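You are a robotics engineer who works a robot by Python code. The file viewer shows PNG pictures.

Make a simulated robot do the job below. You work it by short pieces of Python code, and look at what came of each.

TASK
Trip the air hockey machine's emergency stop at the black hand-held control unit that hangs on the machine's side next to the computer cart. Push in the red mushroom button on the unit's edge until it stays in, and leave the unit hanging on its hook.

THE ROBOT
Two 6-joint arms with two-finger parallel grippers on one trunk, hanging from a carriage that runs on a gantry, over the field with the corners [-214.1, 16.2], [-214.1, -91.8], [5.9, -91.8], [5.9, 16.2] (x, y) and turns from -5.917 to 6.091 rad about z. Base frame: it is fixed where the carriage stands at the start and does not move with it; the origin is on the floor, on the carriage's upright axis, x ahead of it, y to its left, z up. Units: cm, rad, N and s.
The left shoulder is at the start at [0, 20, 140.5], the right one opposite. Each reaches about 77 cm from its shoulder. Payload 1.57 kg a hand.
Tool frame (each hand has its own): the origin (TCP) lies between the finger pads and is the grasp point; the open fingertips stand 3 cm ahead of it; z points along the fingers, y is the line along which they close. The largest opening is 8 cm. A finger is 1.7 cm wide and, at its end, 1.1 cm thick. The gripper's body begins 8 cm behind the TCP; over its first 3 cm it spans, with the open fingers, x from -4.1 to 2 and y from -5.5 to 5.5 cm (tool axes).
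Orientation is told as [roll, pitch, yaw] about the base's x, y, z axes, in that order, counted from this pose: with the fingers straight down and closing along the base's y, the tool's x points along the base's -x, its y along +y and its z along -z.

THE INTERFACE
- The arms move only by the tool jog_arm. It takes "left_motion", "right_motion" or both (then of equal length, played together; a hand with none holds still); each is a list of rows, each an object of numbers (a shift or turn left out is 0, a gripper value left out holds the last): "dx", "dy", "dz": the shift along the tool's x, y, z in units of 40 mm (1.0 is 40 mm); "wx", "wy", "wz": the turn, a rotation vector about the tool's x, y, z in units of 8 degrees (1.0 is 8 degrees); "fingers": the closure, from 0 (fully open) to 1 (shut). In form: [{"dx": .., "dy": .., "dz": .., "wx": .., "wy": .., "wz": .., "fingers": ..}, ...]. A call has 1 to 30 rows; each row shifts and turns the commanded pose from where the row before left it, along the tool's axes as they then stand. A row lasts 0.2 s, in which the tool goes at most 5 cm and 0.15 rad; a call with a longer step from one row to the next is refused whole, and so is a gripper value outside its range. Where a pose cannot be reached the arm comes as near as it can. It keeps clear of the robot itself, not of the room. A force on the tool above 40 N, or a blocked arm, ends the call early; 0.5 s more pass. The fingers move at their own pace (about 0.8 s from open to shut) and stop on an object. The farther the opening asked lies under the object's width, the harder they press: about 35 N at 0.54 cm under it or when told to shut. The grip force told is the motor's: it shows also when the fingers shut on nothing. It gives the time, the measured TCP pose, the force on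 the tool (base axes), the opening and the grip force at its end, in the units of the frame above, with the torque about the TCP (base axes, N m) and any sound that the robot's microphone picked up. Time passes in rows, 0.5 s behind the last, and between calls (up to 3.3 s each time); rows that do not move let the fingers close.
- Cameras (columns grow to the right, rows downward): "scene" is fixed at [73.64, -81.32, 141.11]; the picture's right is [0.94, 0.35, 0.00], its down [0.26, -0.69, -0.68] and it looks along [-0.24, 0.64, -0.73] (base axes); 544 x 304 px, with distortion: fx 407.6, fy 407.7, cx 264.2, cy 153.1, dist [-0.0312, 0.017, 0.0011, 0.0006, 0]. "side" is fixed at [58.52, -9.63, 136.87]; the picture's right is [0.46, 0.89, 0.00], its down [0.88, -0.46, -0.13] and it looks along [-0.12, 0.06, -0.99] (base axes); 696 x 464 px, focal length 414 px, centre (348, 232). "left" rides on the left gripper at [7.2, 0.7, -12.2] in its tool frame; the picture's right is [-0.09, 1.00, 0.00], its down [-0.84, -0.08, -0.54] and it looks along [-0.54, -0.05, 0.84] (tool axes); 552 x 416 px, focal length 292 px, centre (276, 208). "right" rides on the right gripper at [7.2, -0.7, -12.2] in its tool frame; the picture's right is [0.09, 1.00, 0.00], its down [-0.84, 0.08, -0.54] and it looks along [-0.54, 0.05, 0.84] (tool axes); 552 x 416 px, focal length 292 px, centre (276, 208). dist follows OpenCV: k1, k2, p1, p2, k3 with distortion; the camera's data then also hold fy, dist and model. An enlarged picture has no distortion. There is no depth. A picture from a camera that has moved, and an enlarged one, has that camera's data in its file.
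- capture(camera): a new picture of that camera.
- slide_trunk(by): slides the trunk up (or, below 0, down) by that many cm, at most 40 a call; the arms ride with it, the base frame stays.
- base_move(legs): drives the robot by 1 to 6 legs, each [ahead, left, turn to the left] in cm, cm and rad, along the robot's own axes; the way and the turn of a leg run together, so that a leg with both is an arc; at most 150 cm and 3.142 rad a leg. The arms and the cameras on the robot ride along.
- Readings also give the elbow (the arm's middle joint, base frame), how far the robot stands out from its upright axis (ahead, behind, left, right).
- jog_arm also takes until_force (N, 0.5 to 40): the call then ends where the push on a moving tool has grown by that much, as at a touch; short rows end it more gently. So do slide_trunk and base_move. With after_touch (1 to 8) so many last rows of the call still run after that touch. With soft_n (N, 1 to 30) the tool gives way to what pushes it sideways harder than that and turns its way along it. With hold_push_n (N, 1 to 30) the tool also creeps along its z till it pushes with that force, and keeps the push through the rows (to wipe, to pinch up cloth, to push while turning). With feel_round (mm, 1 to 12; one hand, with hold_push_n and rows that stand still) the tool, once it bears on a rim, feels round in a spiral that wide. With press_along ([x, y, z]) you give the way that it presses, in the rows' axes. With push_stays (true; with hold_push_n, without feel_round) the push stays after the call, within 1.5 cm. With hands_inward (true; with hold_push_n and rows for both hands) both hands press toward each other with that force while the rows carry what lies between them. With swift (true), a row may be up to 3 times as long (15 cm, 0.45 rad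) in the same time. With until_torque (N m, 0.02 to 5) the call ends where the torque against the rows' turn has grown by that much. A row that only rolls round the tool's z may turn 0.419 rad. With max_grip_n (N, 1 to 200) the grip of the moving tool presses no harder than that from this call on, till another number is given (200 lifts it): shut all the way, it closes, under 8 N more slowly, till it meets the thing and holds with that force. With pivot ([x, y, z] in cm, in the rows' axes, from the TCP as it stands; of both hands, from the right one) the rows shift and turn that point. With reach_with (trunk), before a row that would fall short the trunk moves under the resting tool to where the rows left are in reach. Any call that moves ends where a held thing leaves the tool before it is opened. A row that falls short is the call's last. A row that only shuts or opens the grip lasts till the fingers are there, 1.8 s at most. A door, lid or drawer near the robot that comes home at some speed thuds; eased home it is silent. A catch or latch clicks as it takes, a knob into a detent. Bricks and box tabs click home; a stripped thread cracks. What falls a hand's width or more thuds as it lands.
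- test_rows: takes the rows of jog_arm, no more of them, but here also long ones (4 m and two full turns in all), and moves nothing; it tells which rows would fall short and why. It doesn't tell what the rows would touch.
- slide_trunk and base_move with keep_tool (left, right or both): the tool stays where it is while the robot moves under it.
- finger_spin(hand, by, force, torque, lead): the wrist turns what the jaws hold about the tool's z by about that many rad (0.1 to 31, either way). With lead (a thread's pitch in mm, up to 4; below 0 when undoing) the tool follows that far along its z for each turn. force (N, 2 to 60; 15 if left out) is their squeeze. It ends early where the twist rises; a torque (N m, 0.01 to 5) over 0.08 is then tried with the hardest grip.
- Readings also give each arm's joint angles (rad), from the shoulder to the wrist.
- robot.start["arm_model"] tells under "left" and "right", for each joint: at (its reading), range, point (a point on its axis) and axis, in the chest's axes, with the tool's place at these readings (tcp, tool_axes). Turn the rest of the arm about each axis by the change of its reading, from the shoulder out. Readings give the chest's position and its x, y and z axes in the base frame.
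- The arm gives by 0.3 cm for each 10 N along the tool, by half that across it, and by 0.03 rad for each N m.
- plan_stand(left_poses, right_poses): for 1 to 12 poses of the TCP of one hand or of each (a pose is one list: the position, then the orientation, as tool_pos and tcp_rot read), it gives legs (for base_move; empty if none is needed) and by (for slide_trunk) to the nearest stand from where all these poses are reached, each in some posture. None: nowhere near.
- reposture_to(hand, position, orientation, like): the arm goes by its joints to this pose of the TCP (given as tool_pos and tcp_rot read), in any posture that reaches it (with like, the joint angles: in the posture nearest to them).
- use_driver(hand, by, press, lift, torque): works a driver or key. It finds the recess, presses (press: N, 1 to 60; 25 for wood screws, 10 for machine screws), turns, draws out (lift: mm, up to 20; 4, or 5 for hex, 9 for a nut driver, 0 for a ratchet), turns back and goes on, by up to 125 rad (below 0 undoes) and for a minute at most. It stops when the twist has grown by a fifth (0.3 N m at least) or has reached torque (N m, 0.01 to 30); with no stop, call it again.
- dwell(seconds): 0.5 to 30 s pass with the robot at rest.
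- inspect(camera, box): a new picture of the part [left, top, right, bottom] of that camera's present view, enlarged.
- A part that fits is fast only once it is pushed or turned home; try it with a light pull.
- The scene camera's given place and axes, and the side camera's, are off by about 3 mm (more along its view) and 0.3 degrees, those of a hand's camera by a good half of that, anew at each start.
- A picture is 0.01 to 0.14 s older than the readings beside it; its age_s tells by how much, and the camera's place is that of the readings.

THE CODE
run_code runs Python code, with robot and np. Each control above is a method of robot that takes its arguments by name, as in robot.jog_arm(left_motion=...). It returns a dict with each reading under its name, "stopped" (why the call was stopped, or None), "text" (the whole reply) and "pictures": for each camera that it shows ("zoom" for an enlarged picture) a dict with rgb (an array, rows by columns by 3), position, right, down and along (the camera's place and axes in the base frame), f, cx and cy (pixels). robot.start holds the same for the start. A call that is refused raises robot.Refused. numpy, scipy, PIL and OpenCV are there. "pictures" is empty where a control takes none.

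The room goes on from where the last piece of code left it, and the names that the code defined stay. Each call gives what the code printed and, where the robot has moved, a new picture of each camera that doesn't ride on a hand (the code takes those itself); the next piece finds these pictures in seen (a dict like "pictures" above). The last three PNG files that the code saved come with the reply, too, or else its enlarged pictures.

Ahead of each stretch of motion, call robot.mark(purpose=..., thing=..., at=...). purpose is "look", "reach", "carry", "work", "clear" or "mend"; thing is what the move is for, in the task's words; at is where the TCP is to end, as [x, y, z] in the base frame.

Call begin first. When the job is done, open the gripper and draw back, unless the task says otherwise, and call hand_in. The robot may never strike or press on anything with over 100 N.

Request:
begin()

```text
The code runs in /workdir/runs/start0.
clock: 0.0
left_tool_pos: [27.01, 5.19, 73.34]
left_tcp_rot: [-0.002, -0.002, 0.0]
left_wrist_force: [0.0, 0.4, -0.3]
left_torque: [-0.03, 0.0, 0.0]
left_opening: 8.0
left_grasp_force: 0.1
left_joint angles: [-0.501, 0.475, 0.0, 0.29, 0.0, -0.763, 0.501]
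left_elbow: [14.89, 11.94, 115.19]
right_tool_pos: [20.6, -18.23, 71.5]
right_tcp_rot: [-0.001, 0.0, 0.0]
right_wrist_force: [-0.3, 0.0, 0.3]
right_torque: [-0.02, -0.01, 0.01]
right_opening: 7.99
right_grasp_force: 0.1
right_joint angles: [-0.084, -0.002, 0.0, 0.962, 0.0, -0.96, 0.082]
right_elbow: [3.27, -19.7, 110.16]
trunk travel left (down, up): [-40.5, 23.1]
robot x, y, heading: [-0.24, 0.36, 0.001]
stands out: [32.0, 9.4, 28.5, 26.8]
chest position: [-0.05, -0.04, 140.51]
chest axes: [[1.0, 0.0, 0.0], [0.0, 1.0, 0.0], [0.0, 0.0, 1.0]]
at 0 s; pictures: scene, side
```

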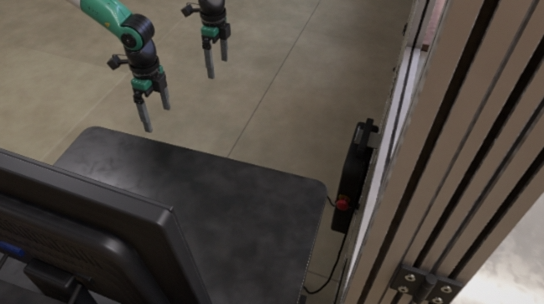

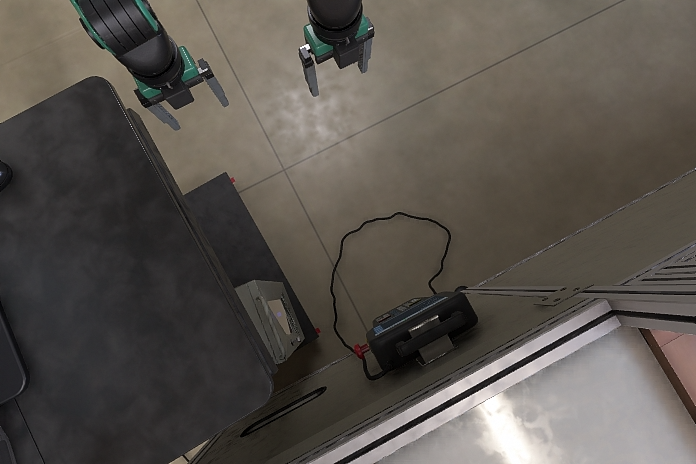

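```python
from PIL import Image
import json
def save(p,name,scale=1):
    im=Image.fromarray(np.asarray(p['rgb']).astype('uint8'))
    if scale!=1: im=im.resize((int(im.width*scale),int(im.height*scale)),Image.LANCZOS)
    im.save(name)
def cam(p): return {k:(np.round(v,3).tolist() if not isinstance(v,(str,)) else v) for k,v in p.items() if k!='rgb'}
print(robot.start.keys())
print(robot.start['arm_model'])
z1=robot.inspect(camera='scene',box=[300,105,420,245])
z2=robot.inspect(camera='side',box=[335,270,495,390])
for z in (z1,z2):
    print(z['text']); print(cam(z['pictures']['zoom']), z['pictures']['zoom']['rgb'].shape)
save(z1['pictures']['zoom'],'z1.png');save(z2['pictures']['zoom'],'z2.png')
```

```text
dict_keys(['stopped', 'text', 'clock', 'left_tool_pos', 'left_tcp_rot', 'left_wrist_force', 'left_torque', 'left_opening', 'left_grasp_force', 'left_joint angles', 'left_elbow', 'right_tool_pos', 'right_tcp_rot', 'right_wrist_force', 'right_torque', 'right_opening', 'right_grasp_force', 'right_joint angles', 'right_elbow', 'trunk travel left (down, up)', 'robot x, y, heading', 'stands out', 'chest position', 'chest axes', 'pictures', 'arm_model'])
{'left': {'at': [-0.50091, 0.47456, 0.0, 0.29007, 0.0, -0.76253, 0.50073], 'range': [[-1.8675, 1.8675], [-1.15192, 2.16421], [0.0, 0.0], [0.03491, 2.56563], [-2.86234, 2.86234], [-0.95993, 2.00713], [-3.00197, 3.00197]], 'point': [[0.0, 19.96, 9.52], [0.0, 19.96, 0.0], [3.64, 17.96, -8.08], [14.75, 11.88, -25.41], [17.2, 10.54, -33.16], [26.91, 5.23, -44.7], [26.92, 5.22, -51.7]], 'axis': [[0.0, 0.0, 1.0], [-0.4802, -0.8772, 0.0], [0.0, 0.0, 0.0], [-0.4802, -0.8772, 0.0], [-0.6072, 0.3324, 0.7217], [-0.4802, -0.8772, 0.0], [-0.0017, 0.0009, 1.0]], 'slides': [False, False, False, False, False, False, False], 'tcp': [26.94,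 5.21, -67.2], 'tool_axes': [[-1.0, 0.0001, -0.0017], [0.0001, 1.0, -0.0009], [0.0017, -0.0009, -1.0]]}, 'right': {'at': [-0.0829, -0.00122, 0.0, 0.9615, 0.0, -0.95993, 0.0829], 'range': [[-1.8675, 1.8675], [-1.15192, 2.16421], [0.0, 0.0], [0.03491, 2.56563], [-2.86234, 2.86234], [-0.95993, 2.00713], [-3.00197, 3.00197]], 'point': [[0.0, -19.96, 9.52], [0.0, -19.96, 0.0], [-0.01, -19.96, -9.09], [3.3, -19.68, -30.29], [7.53, -19.33, -37.34], [20.59, -18.25, -46.51], [20.59, -18.25, -53.51]], 'axis': [[0.0, 0.0, -1.0], [0.0828, -0.9966, 0.0], [0.0, 0.0, 0.0], [0.0828, -0.9966, 0.0], [0.8166, 0.0679, -0.5732], [0.0829, -0.9966, 0.0001], [0.0005, 0.0, -1.0]], 'slides': [False, False, False, False, False, False, False], 'tcp': [20.6, -18.25, -69.01], 'tool_axes': [[-1.0, -0.0001, -0.0005], [-0.0001, 1.0, 0.0], [0.0005, 0.0, -1.0]]}}
2.19 times; it has an f, cx and cy of its own
{'position': [73.64, -81.32, 141.11], 'right': [0.936, 0.353, 0.0], 'down': [0.259, -0.687, -0.679], 'along': [-0.24, 0.635, -0.734], 'f': 890.8, 'cx': 61.8, 'cy': 105.6, 'age_s': 0.111} (307, 544, 3)
3.87 times; it has an f, cx and cy of its own
{'position': [58.52, -9.63, 136.87], 'right': [0.462, 0.887, 0.0], 'down': [0.879, -0.458, -0.134], 'along': [-0.119, 0.062, -0.991], 'f': 1599.5, 'cx': 88.9, 'cy': -146.9, 'age_s': 0.113} (464, 696, 3)
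at 0 s; pictures: z1.png, z2.png
```

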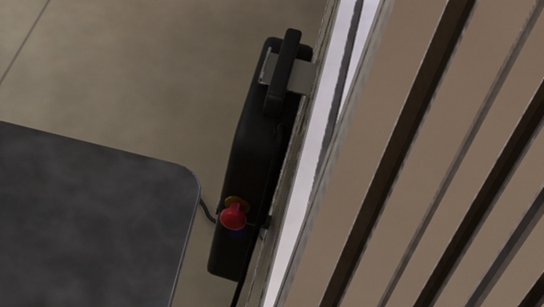

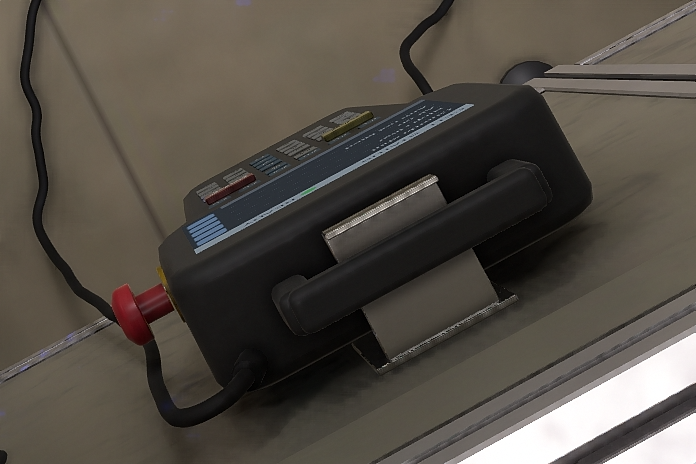

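```python
z3=robot.inspect(camera='scene',box=[320,180,370,230])
z4=robot.inspect(camera='side',box=[340,320,420,385])
l0=robot.capture(camera='left'); r0=robot.capture(camera='right')
for z in (z3,z4): print(cam(z['pictures']['zoom']), z['pictures']['zoom']['rgb'].shape)
print(cam(l0['pictures']['left']));print(cam(r0['pictures']['right']))
save(z3['pictures']['zoom'],'z3.png',2);save(z4['pictures']['zoom'],'z4.png',1.5)
Image.fromarray(np.hstack([l0['pictures']['left']['rgb'],r0['pictures']['right']['rgb']])).save('h.png')
```

```text
{'position': [73.64, -81.32, 141.11], 'right': [0.936, 0.353, 0.0], 'down': [0.259, -0.687, -0.679], 'along': [-0.24, 0.635, -0.734], 'f': 2498.7, 'cx': -224.3, 'cy': -164.8, 'age_s': 0.111} (307, 544, 3)
{'position': [58.52, -9.63, 136.87], 'right': [0.462, 0.887, 0.0], 'down': [0.879, -0.458, -0.134], 'along': [-0.119, 0.062, -0.991], 'f': 2953.0, 'cx': 119.6, 'cy': -628.2, 'age_s': 0.113} (464, 696, 3)
{'position': [19.86, 5.74, 85.49], 'right': [0.095, 0.996, -0.001], 'down': [0.836, -0.079, 0.544], 'along': [0.541, -0.052, -0.839], 'f': 292.2, 'cx': 276.0, 'cy': 208.0, 'age_s': 0.117}
{'position': [13.43, -18.93, 83.62], 'right': [-0.092, 0.996, -0.001], 'down': [0.837, 0.078, 0.542], 'along': [0.54, 0.049, -0.84], 'f': 292.2, 'cx': 276.0, 'cy': 208.0, 'age_s': 0.116}
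at 0 s; pictures: z3.png, z4.png, h.png
```

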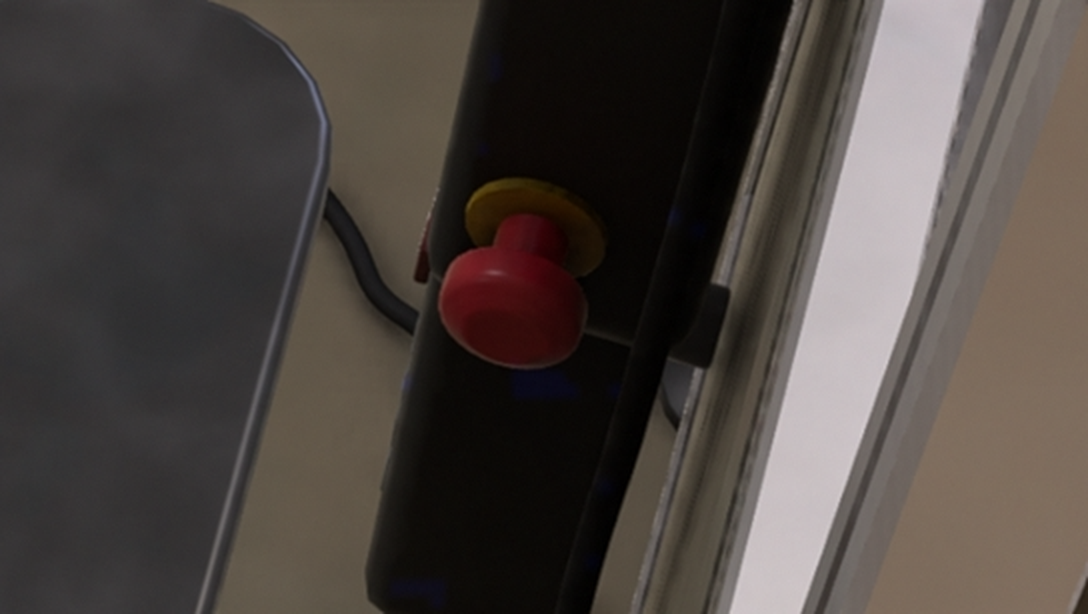

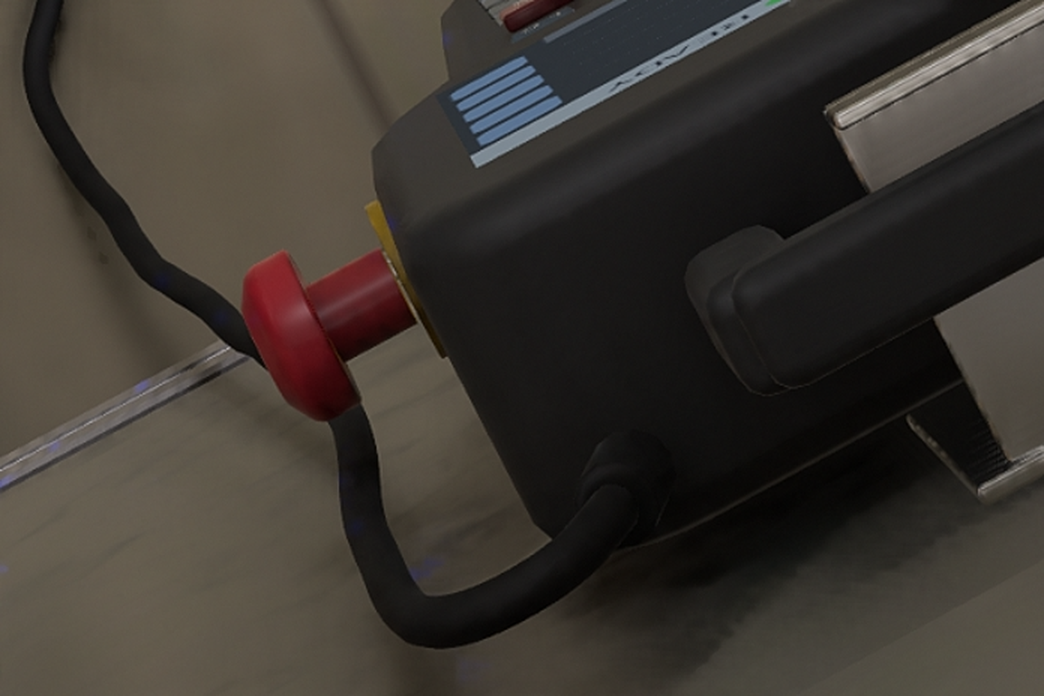

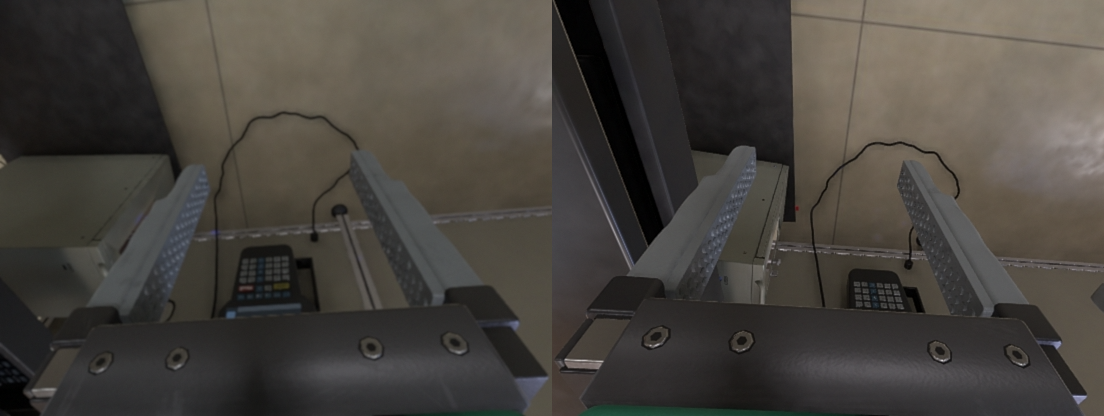

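```python
import cv2
def ray(p,u,v):
    pos=np.array(p['position'],float);R=np.array([p['right'],p['down'],p['along']],float)
    if 'dist' in p and p['dist'] is not None:
        K=np.array([[p['f'],0,p['cx']],[0,p.get('fy',p['f']),p['cy']],[0,0,1]])
        x,y=cv2.undistortPoints(np.array([[[u,v]]],float),K,np.array(p['dist'],float))[0,0]
    else: x=(u-p['cx'])/p['f'];y=(v-p['cy'])/p['f']
    d=R.T@np.array([x,y,1.]);return pos,d/np.linalg.norm(d)
def tri(*obs):
    A=np.zeros((3,3));b=np.zeros(3);rs=[ray(*o) for o in obs]
    for o,d in rs:
        M=np.eye(3)-np.outer(d,d);A+=M;b+=M@o
    X=np.linalg.solve(A,b)
    return np.round(X,2),[round(float(np.linalg.norm(np.cross(X-o,d))),2) for o,d in rs]
def hit(p,u,v,ax,val):
    o,d=ray(p,u,v);return np.round(o+d*(val-o[ax])/d[ax],2)
def proj(p,X):
    R=np.array([p['right'],p['down'],p['along']],float);q=R@(np.array(X,float)-np.array(p['position']))
    return np.round([p['cx']+p['f']*q[0]/q[2],p['cy']+p['f']*q[1]/q[2]],1)
Z1,Z2,Z3,Z4=[z['pictures']['zoom'] for z in (z1,z2,z3,z4)]
S0=robot.start['pictures']['scene'];D0=robot.start['pictures']['side']
L0=l0['pictures']['left'];R0=r0['pictures']['right']
print(cam(S0))
print('btn face',tri((Z3,508/2,330/2),(Z4,270/1.5,352/1.5)))
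print('btn head centre',tri((Z3,513/2,305/2),(Z4,305/1.5,335/1.5)))
print('collar',tri((Z3,536/2,230/2),(Z4,405/1.5,282/1.5)))
print('handle near end',tri((Z1,272,100),(Z2,297,312)))
print('handle far end',tri((Z1,294,31),(Z2,540,186)))
print('hook lip near',tri((Z1,260,80),(Z2,325,233)))
print('hook lip far',tri((Z1,270,48),(Z2,436,177)))
print('cart corner',tri((S0,324,184),(D0,271,397)))
print('cart corner2',tri((S0,88,128),(D0,102,77)))
```

```text
{'position': [73.64, -81.32, 141.11], 'right': [0.936, 0.353, 0.0], 'down': [0.259, -0.687, -0.679], 'along': [-0.24, 0.635, -0.734], 'f': 407.6, 'cx': 264.2, 'cy': 153.1, 'fy': 407.7, 'dist': [-0.031, 0.017, 0.001, 0.001, 0.0], 'model': 'radial', 'age_s': 0.111}
btn face (array([ 70.78, -14.14,  50.69]), [0.05, 0.05])
btn head centre (array([ 70.77, -13.42,  50.68]), [0.09, 0.09])
collar (array([ 70.78, -11.28,  50.74]), [0.09, 0.09])
handle near end (array([71.69, -6.5 , 65.62]), [0.2, 0.2])
handle far end (array([71.83,  5.33, 66.36]), [0.14, 0.14])
hook lip near (array([69.52, -3.77, 65.54]), [0.01, 0.01])
hook lip far (array([69.56,  1.61, 66.  ]), [0.05, 0.05])
cart corner (array([ 66.92, -26.93,  73.92]), [0.37, 0.37])
cart corner2 (array([  8.79, -29.75,  72.83]), [0.4, 0.4])
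at 0 s; pictures: none, as the robot has not moved
```

```python
z5=robot.inspect(camera='left',box=[200,195,380,330])
z6=robot.inspect(camera='right',box=[250,220,390,325])
z7=robot.inspect(camera='side',box=[400,275,510,370])
Z5,Z6,Z7=[z['pictures']['zoom'] for z in (z5,z6,z7)]
save(Z5,'z5.png',2);save(Z6,'z6.png',2);save(Z7,'z7.png',1.5)
```

```text
at 0 s; pictures: z5.png, z6.png, z7.png
```

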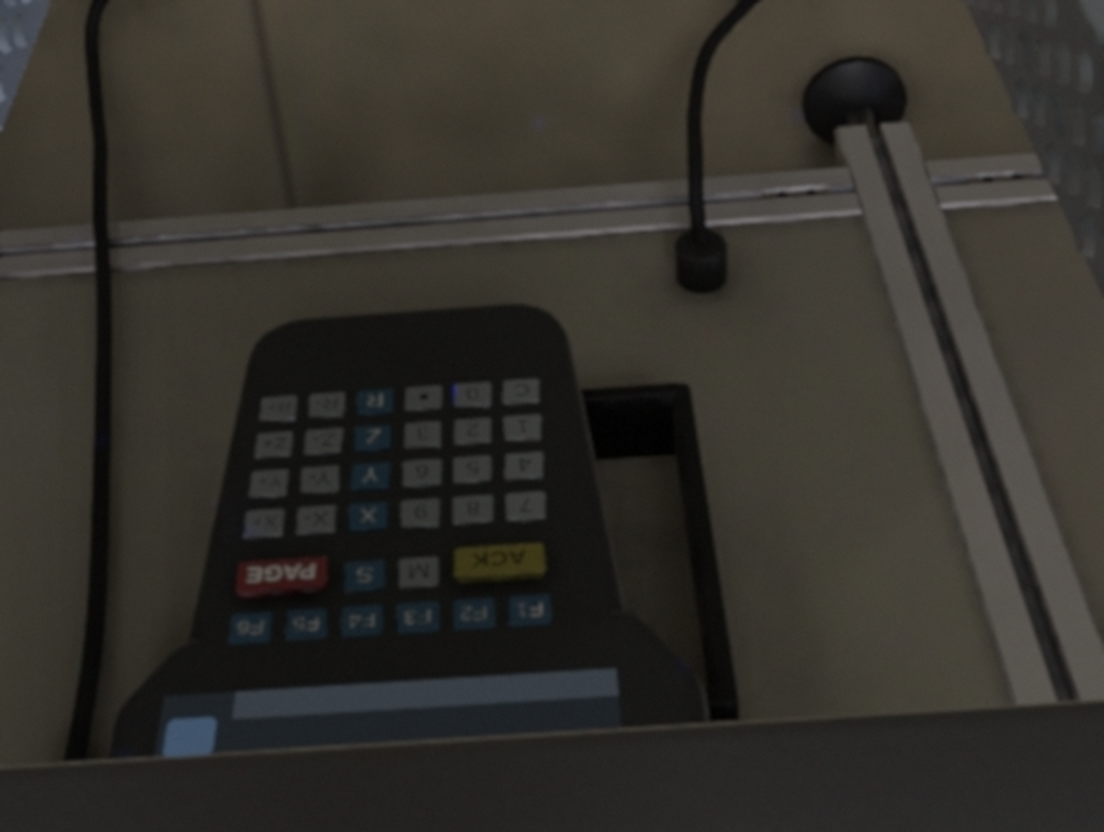

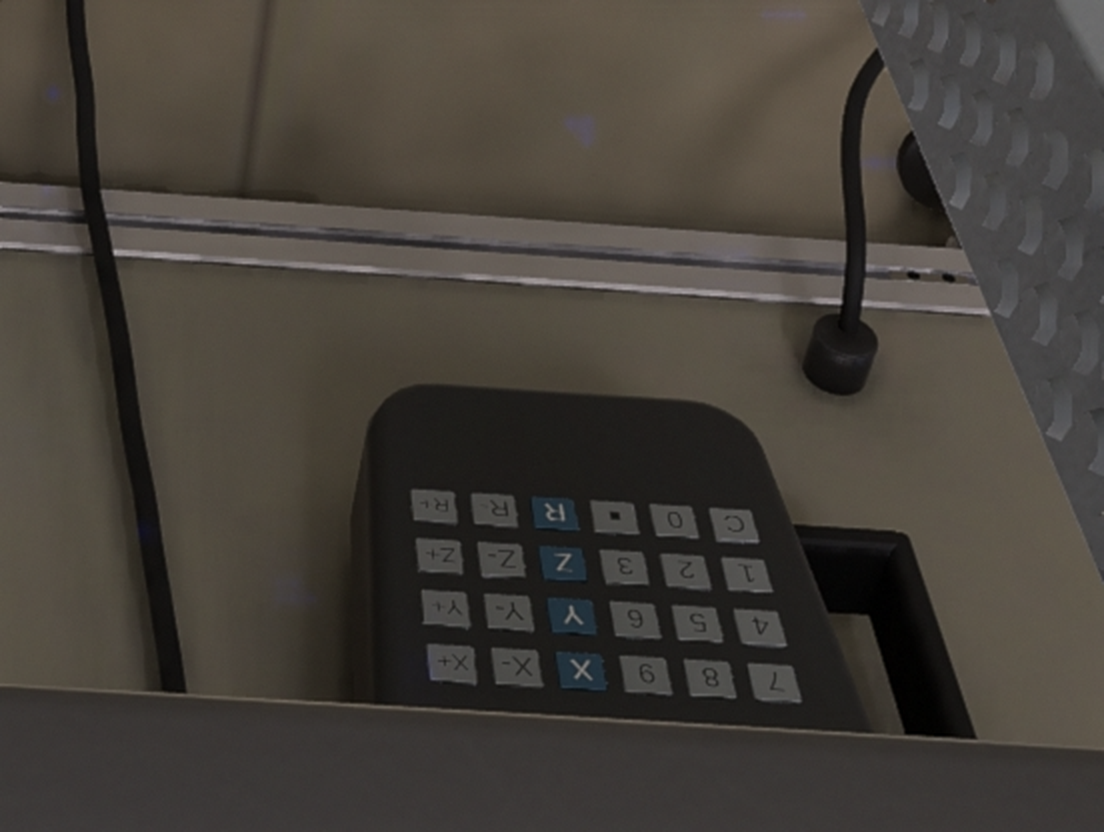

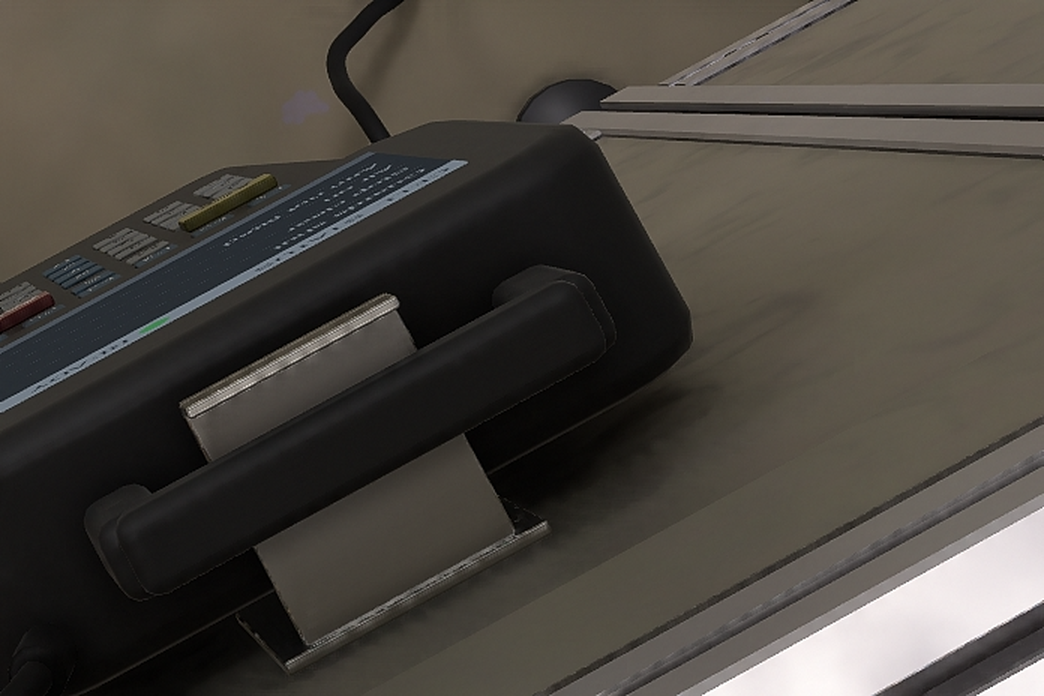

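```python
print('key X',tri((Z5,367/2,516/2),(Z6,582/2,671/2)))
print('key C',tri((Z5,520/2,392/2),(Z6,734/2,526/2)))
print('key R+',tri((Z5,278/2,408/2),(Z6,434/2,507/2)))
print('ACK',tri((Z5,500/2,561/2),(Z7,228/1.5,200/1.5)))
print('PAGE',tri((Z5,282/2,575/2),(Z2,230,189)))
print('frame corner',tri((Z5,688/2,385/2),(Z6,906/2,534/2)))
print('gland',tri((Z5,701/2,265/2),(Z6,840/2,358/2)))
xf=68.6
for n,(u,v) in dict(bl=(255,335),br=(565,320),neckL=(192,642),neckR=(620,610),wideL=(115,730),wideR=(702,690),scrBL=(163,697),scrBR=(617,669)).items():
    print(n,hit(Z5,u/2,v/2,0,xf))
for n,(u,v) in dict(scrTL=(196,251),scrTR=(473,105),scrBR=(423,100),scrBL=(183,227),wideR=(458,85),topR=(535,88)).items():
    print(n,hit(Z2,u,v,0,xf))
for z in (58,60,62):
    print(z,[hit(Z2,u,v,2,z).tolist() for u,v in [(545,95),(592,195),(222,385),(178,285)]])
print('hook back',hit(Z2,381,372,2,66),hit(Z2,517,297,2,66))
print('leg', hit(Z5,1015/2,700/2,0,76),hit(Z5,840/2,130/2,0,76))
z8=robot.inspect(camera='side',box=[170,160,400,440]);Z8=z8['pictures']['zoom'];save(Z8,'z8.png',2)
z9=robot.inspect(camera='side',box=[400,150,696,464]);Z9=z9['pictures']['zoom'];save(Z9,'z9.png',2)
z10=robot.inspect(camera='scene',box=[270,0,544,304]);Z10=z10['pictures']['zoom'];save(Z10,'z10.png',2.5)
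```

```text
key X (array([68.74, -2.62, 38.35]), [0.23, 0.23])
key C (array([68.84,  3.21, 32.14]), [0.24, 0.24])
key R+ (array([68.87, -6.53, 32.1 ]), [0.21, 0.21])
ACK (array([68.39,  2.32, 41.57]), [0.04, 0.04])
PAGE (array([68.47, -5.52, 41.47]), [0.0, 0.0])
frame corner (array([71.18, 10.07, 29.85]), [0.27, 0.27])
gland (array([75.53, 11.93, 16.77]), [0.28, 0.28])
bl [68.6  -7.86 28.16]
br [68.6   5.15 28.63]
neckL [68.6  -8.45 44.09]
neckR [68.6   6.34 43.89]
wideL [ 68.6  -10.57  47.53]
wideR [68.6   8.76 47.37]
scrBL [68.6  -9.14 46.33]
scrBR [68.6   6.07 46.33]
scrTL [68.6  -9.06 57.76]
scrTR [68.6   6.04 58.64]
scrBR [68.6   6.08 46.79]
scrBL [68.6  -9.   46.14]
wideR [68.6   7.9  48.37]
topR [68.6   7.92 63.57]
58 [[69.89, 9.52, 58.0], [75.09, 9.16, 58.0], [74.64, -10.89, 58.0], [69.58, -10.58, 58.0]]
60 [[69.6, 9.03, 60.0], [74.67, 8.69, 60.0], [74.23, -10.86, 60.0], [69.3, -10.55, 60.0]]
62 [[69.31, 8.55, 62.0], [74.25, 8.21, 62.0], [73.82, -10.83, 62.0], [69.02, -10.53, 62.0]]
hook back [75.68 -4.47 66.  ] [75.65  2.24 66.  ]
leg [76.   20.47 42.85] [76.   20.48  6.13]
at 0 s; pictures: z8.png, z9.png, z10.png
```

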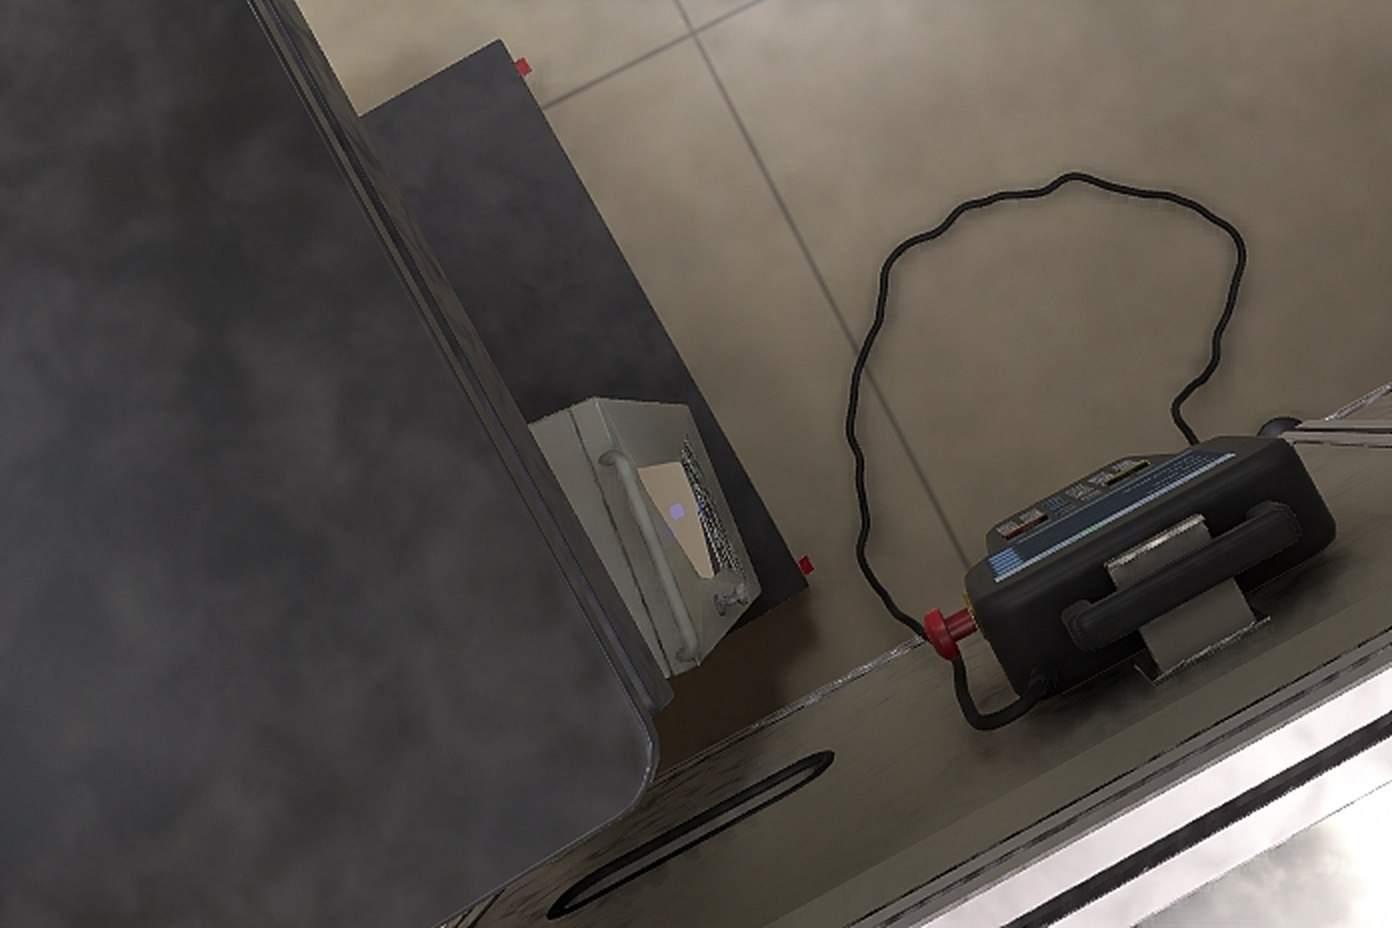

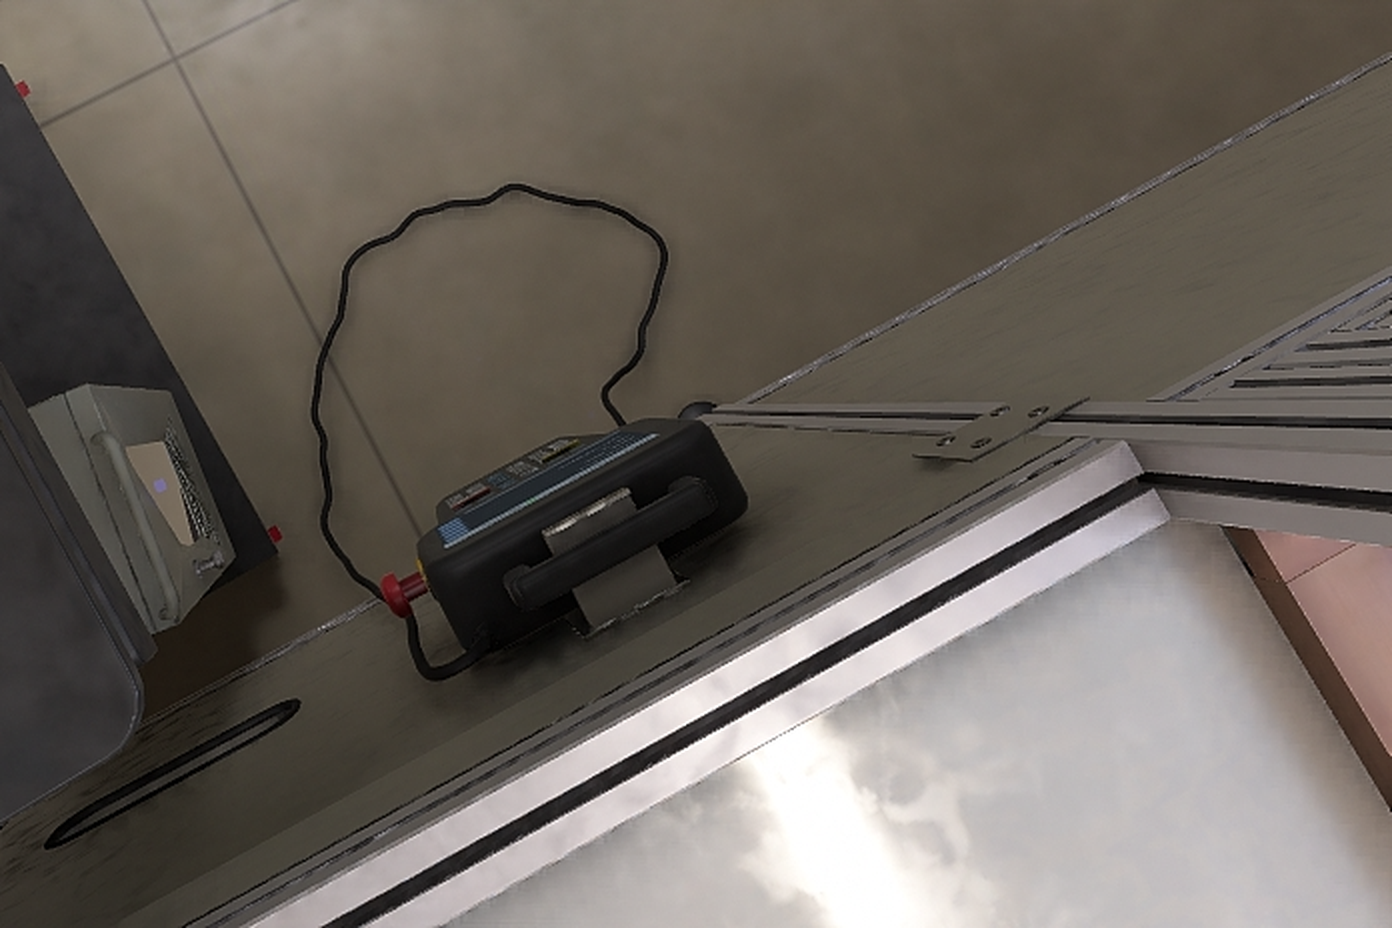

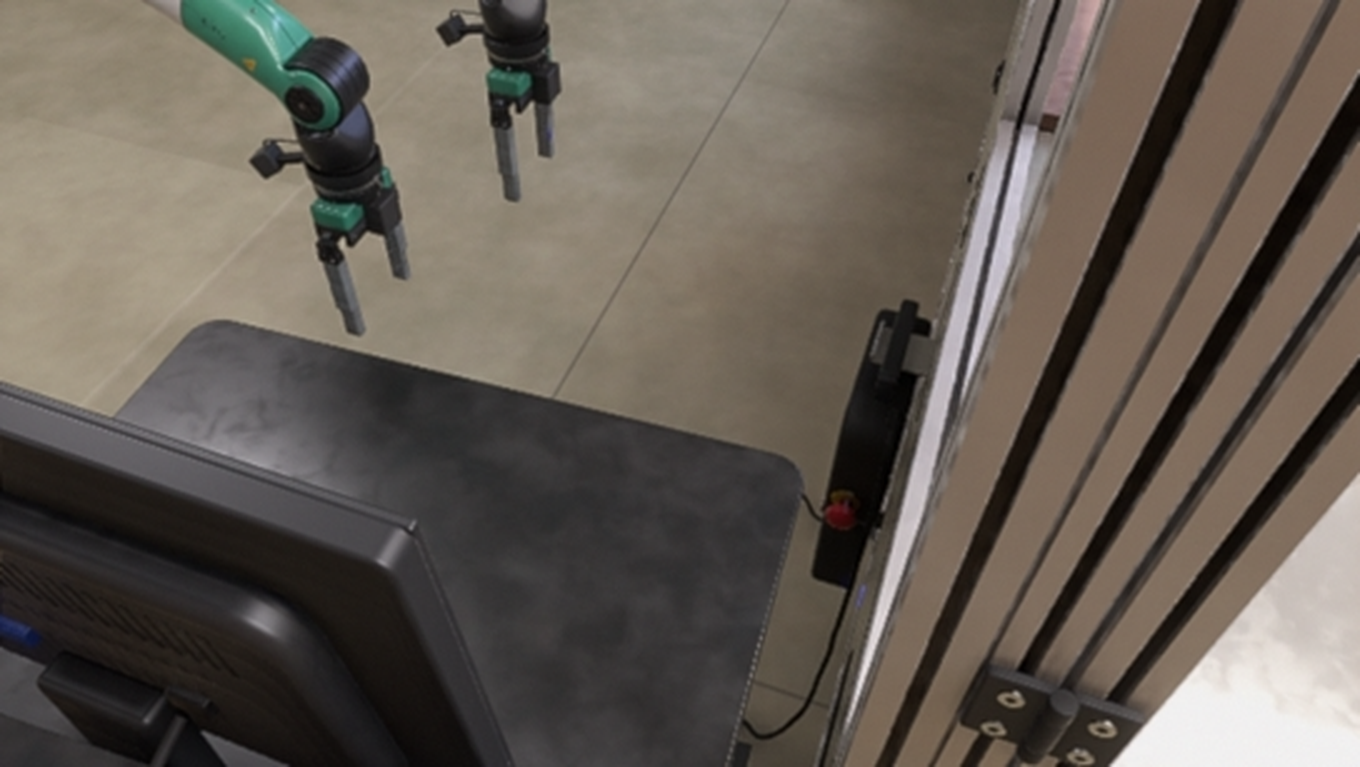

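```python
from scipy.spatial.transform import Rotation as Rot
from scipy.optimize import least_squares
AM=robot.start['arm_model']
def fk(hand,q):
    m=AM[hand];R=np.eye(3);t=np.zeros(3);pts=[]
    for i in range(7):
        a=np.array(m['axis'][i],float);p=np.array(m['point'][i],float)
        pts.append(R@p+t)
        if np.linalg.norm(a)<.5: continue
        Ri=Rot.from_rotvec(a/np.linalg.norm(a)*(q[i]-m['at'][i])).as_matrix()
        t=R@(p-Ri@p)+t;R=R@Ri
    return R@np.array(m['tcp'])+t, R@np.array(m['tool_axes']).T, np.array(pts)
for e in (0.035,0.1,0.2,0.3,0.5,0.96):
    p,R,pts=fk('right',[0,0,0,e,0,0,0]);print(e,np.round(p,1),np.round(R[:,2],2),np.round(pts[3],1),np.round(pts[5],1),np.linalg.norm(pts[5]-pts[1]).round(2))
R_0=np.diag([-1.,1,-1])
def rpy2R(r): return Rot.from_euler('xyz',r).as_matrix()@R_0
def R2rpy(R): return Rot.from_matrix(R@R_0.T).as_euler('xyz')
for pit in (-0.7,-0.9,-1.1):
    z=rpy2R([0,pit,0])[:,2]
    pr=(np.array([70.8,-15.5,50.7])-2.2*z).tolist()+[0,pit,0]
    print(pit,z.round(2),'right only',robot.plan_stand(right_poses=[pr])['text'])
    for zz in (51,55,58):
        pl=(np.array([70.8,10,zz])-2.2*z).tolist()+[0,pit,0]
        print('   both',zz,robot.plan_stand(left_poses=[pl],right_poses=[pr])['text'])
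```

```text
0.035 [  1.6 -20.  -76.4] [ 0.04  0.   -1.  ] [  3.3 -20.  -30.3] [  0.8 -20.  -53.9] 53.91
0.1 [  4.6 -20.  -76.4] [ 0.1   0.   -0.99] [  3.3 -20.  -30.3] [  2.4 -20.  -54. ] 54.07
0.2 [  9.2 -20.  -76. ] [ 0.2   0.   -0.98] [  3.3 -20.  -30.3] [  4.7 -20.  -54. ] 54.2
0.3 [ 13.8 -20.  -75.2] [ 0.3   0.   -0.96] [  3.3 -20.  -30.3] [  7.1 -20.  -53.7] 54.21
0.5 [ 22.5 -20.  -72.3] [ 0.48  0.   -0.88] [  3.3 -20.  -30.3] [ 11.7 -20.  -52.5] 53.81
0.96 [ 39.1 -20.  -59.4] [ 0.82  0.   -0.57] [  3.3 -20.  -30.3] [ 20.7 -20.  -46.5] 50.91
-0.7 [ 0.64  0.   -0.76] right only legs: [[5.94, 0.0, 0.0], [0.0, 0.0, 1.047]]
by: -40.0
   both 51 legs: None
by: None
   both 55 legs: None
by: None
   both 58 legs: None
by: None
-0.9 [ 0.78  0.   -0.62] right only legs: [[5.94, 0.0, 0.0], [0.0, 0.0, 1.047]]
by: -40.0
   both 51 legs: None
by: None
   both 55 legs: None
by: None
   both 58 legs: None
by: None
-1.1 [ 0.89  0.   -0.45] right only legs: [[5.94, 0.0, 0.0], [0.0, 0.0, 1.047]]
by: -40.0
   both 51 legs: None
by: None
   both 55 legs: None
by: None
   both 58 legs: None
by: None
at 0 s; pictures: scene, side
```

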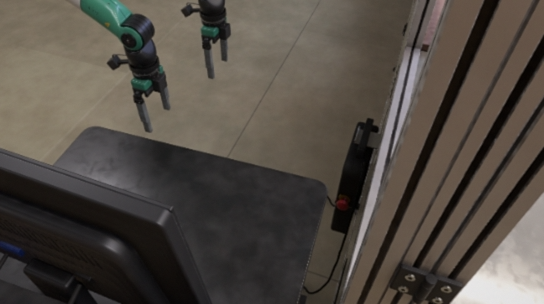

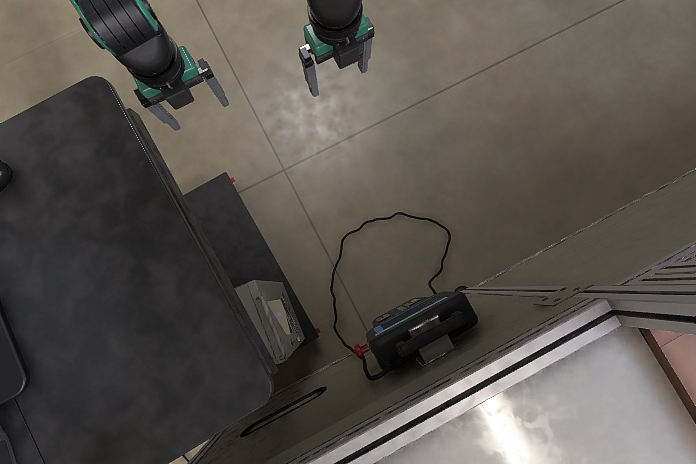

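```python
def saveg(p,name,scale=2,g=0.5):
    a=(np.asarray(p['rgb']).astype(float)/255)**g*255
    im=Image.fromarray(a.clip(0,255).astype('uint8'));im.resize((int(im.width*scale),int(im.height*scale)),Image.LANCZOS).save(name)
Z11=robot.inspect(camera='left',box=[270,245,340,325])['pictures']['zoom']
Z12=robot.inspect(camera='right',box=[325,268,385,322])['pictures']['zoom']
Z13=robot.inspect(camera='scene',box=[320,165,385,240])['pictures']['zoom']
saveg(Z11,'z11.png');saveg(Z12,'z12.png');saveg(Z13,'z13.png',2.5)
print('inner back corner',tri((Z5,680/2,455/2),(Z6,868/2,615/2)))
```

```text
inner back corner (array([74.79,  9.58, 30.25]), [0.24, 0.24])
at 0 s; pictures: z11.png, z12.png, z13.png
```

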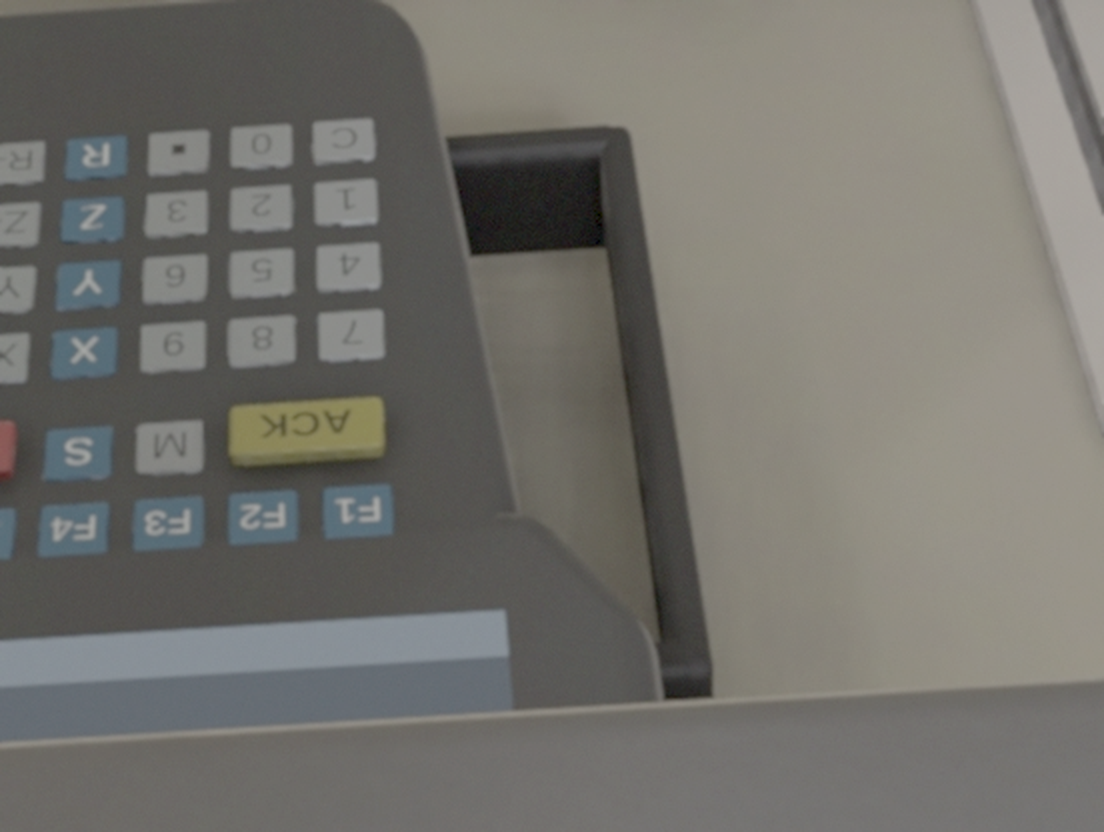

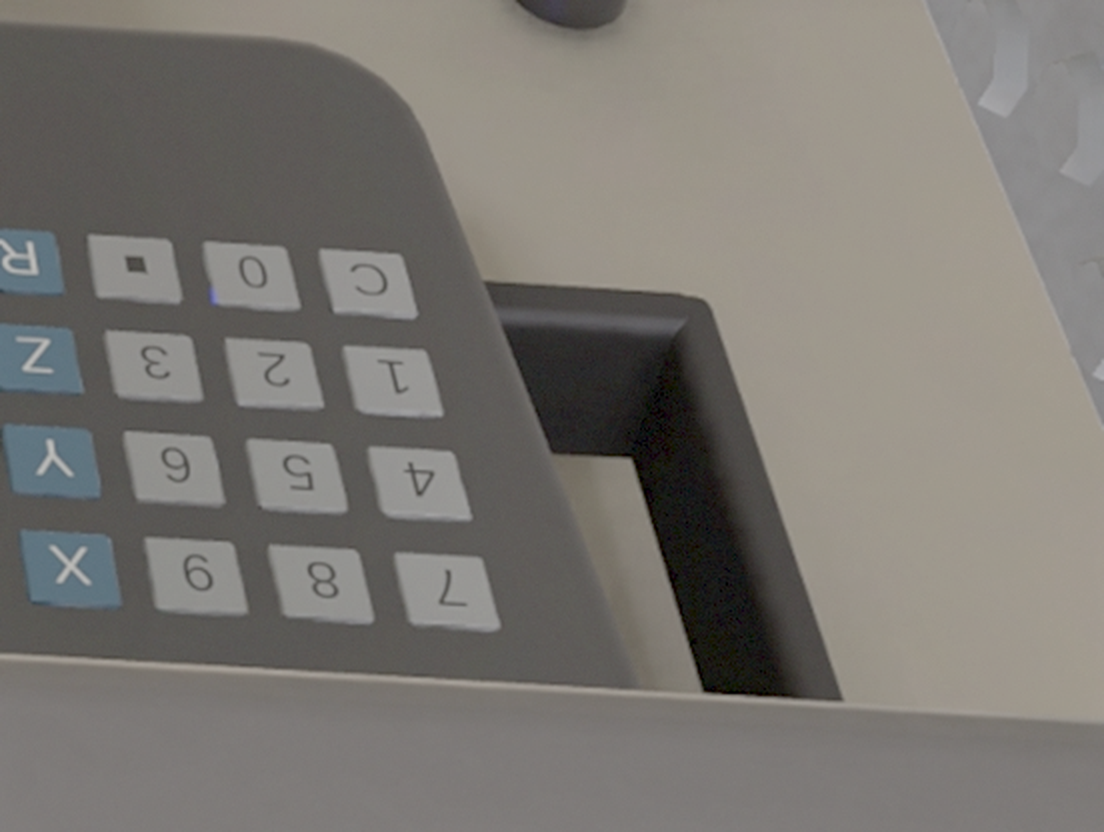

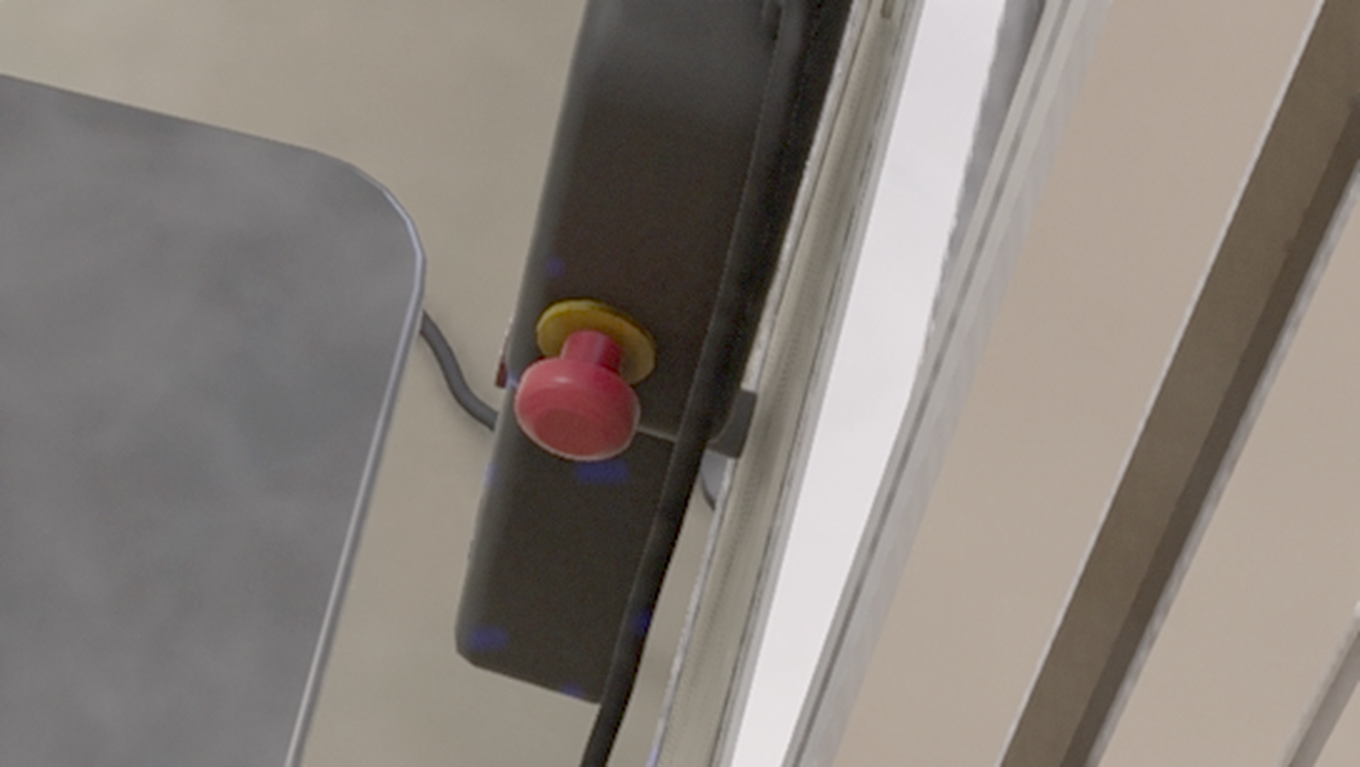

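```python
def pose(st,h): return np.array(st[h+'_tool_pos'],float),rpy2R(st[h+'_tcp_rot'])
def chest(st): return np.array(st['chest position'],float),np.array(st['chest axes'],float).T
def rows_from(p0,Ra,poses,fing=None):
    rows=[];p,R=p0,Ra
    for i,(pn,Rn) in enumerate(poses):
        d=R.T@(pn-p)/4;w=Rot.from_matrix(R.T@Rn).as_rotvec()/np.radians(8)
        r=dict(dx=float(d[0]),dy=float(d[1]),dz=float(d[2]),wx=float(w[0]),wy=float(w[1]),wz=float(w[2]))
        if fing is not None: r['fingers']=float(fing[i] if hasattr(fing,'__len__') else fing)
        rows.append(r);p,R=pn,Rn
    return rows
st=robot.start
def straight(hand,q1,q2,e):
    p,R,pts=fk(hand,[q1,q2,0,e,0,0,0]);u=pts[5]-pts[1];u/=np.linalg.norm(u)
    return [q1,q2,0,e,0,-np.arccos(u@R[:,2]),0]
for e in (0.7,0.6,0.5,0.4,0.3):
    q=straight('right',0.0,0.95-e*0.44,e);p,R,pts=fk('right',q)
    C,CR=chest(st);p0,Ra=pose(st,'right')
    t=robot.test_rows(right_motion=rows_from(p0,Ra,[(C+CR@p,CR@R)]))
    print(e,np.round(q,2),np.linalg.norm(p-pts[1]).round(2),t['text'])
for ex in (0.3,0.6,1.0,2.0):
    t=robot.test_rows(right_motion=rows_from(p0,Ra,[(C+CR@(p+ex*R[:,2]),CR@R)]));print(ex,t['text'])
print('pc corner',tri((Z8,597/2,398/2),(R0,216,265)),tri((Z8,597/2,398/2),(L0,100,248)))
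print('cart edge',[hit(Z8,u/2,v/2,2,73.7).tolist() for u,v in [(250,0),(450,360),(645,715)]],hit(D0,112,84,2,73.7))
print('drawer edge',[[hit(Z8,u/2,v/2,2,zz).tolist() for u,v in [(295,0),(530,425),(672,690)]] for zz in (60,68)])
```

```text
0.7 [ 0.    0.64  0.    0.7   0.   -0.39  0.  ] 75.38 right hand would fall short: row 1 (row 1: joint 5 at its end (1 is at the shoulder); short by 46.6 cm and 0.925 rad; another posture of the arm reaches the last pose; with reach_with the robot looks for a place from which the rows are in reach)
0.6 [ 0.    0.69  0.    0.6   0.   -0.34  0.  ] 75.91 right hand would fall short: row 1 (row 1: joint 5 at its end (1 is at the shoulder); short by 46.9 cm and 0.925 rad; another posture of the arm reaches the last pose; with reach_with the robot looks for a place from which the rows are in reach)
0.5 [ 0.    0.73  0.    0.5   0.   -0.28  0.  ] 76.31 right hand would fall short: row 1 (row 1: joint 5 at its end (1 is at the shoulder); short by 47.0 cm and 0.925 rad; another posture of the arm reaches the last pose; with reach_with the robot looks for a place from which the rows are in reach)
0.4 [ 0.    0.77  0.    0.4   0.   -0.22  0.  ] 76.57 right hand would fall short: row 1 (row 1: joint 5 at its end (1 is at the shoulder); short by 47.2 cm and 0.925 rad; another posture of the arm reaches the last pose; with reach_with the robot looks for a place from which the rows are in reach)
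0.3 [ 0.    0.82  0.    0.3   0.   -0.17  0.  ] 76.71 right hand would fall short: row 1 (row 1: joint 5 at its end (1 is at the shoulder); short by 47.2 cm and 0.925 rad; another posture of the arm reaches the last pose; with reach_with the robot looks for a place from which the rows are in reach)
0.3 right hand would fall short: row 1 (row 1: joint 5 at its end (1 is at the shoulder); short by 47.3 cm and 0.925 rad; the last pose is in reach with the trunk moved by -10.0 cm; with reach_with the robot looks for a place from which the rows are in reach)
0.6 right hand would fall short: row 1 (row 1: joint 5 at its end (1 is at the shoulder); short by 47.4 cm and 0.925 rad; the last pose is in reach with the trunk moved by -10.0 cm; with reach_with the robot looks for a place from which the rows are in reach)
1.0 right hand would fall short: row 1 (row 1: joint 5 at its end (1 is at the shoulder); short by 47.6 cm and 0.925 rad; the last pose is in reach with the trunk moved by -10.0 cm; with reach_with the robot looks for a place from which the rows are in reach)
2.0 right hand would fall short: row 1 (row 1: joint 5 at its end (1 is at the shoulder); short by 46.8 cm and 0.89 rad; the last pose is in reach with the trunk moved by -15.0 cm; with reach_with the robot looks for a place from which the rows are in reach)
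pc corner (array([ 47.94, -25.97,  48.58]), [0.35, 0.35]) (array([ 48.17, -25.99,  49.2 ]), [0.26, 0.26])
cart edge [[26.35, -28.02, 73.7], [46.26, -26.81, 73.7], [64.53, -25.78, 73.7]] [ 11.82 -28.38  73.7 ]
drawer edge [[[20.58, -29.7, 60.0], [48.93, -28.12, 60.0], [65.33, -27.41, 60.0]], [[24.53, -27.61, 68.0], [49.92, -26.19, 68.0], [64.62, -25.56, 68.0]]]
at 0 s; pictures: scene, side
```

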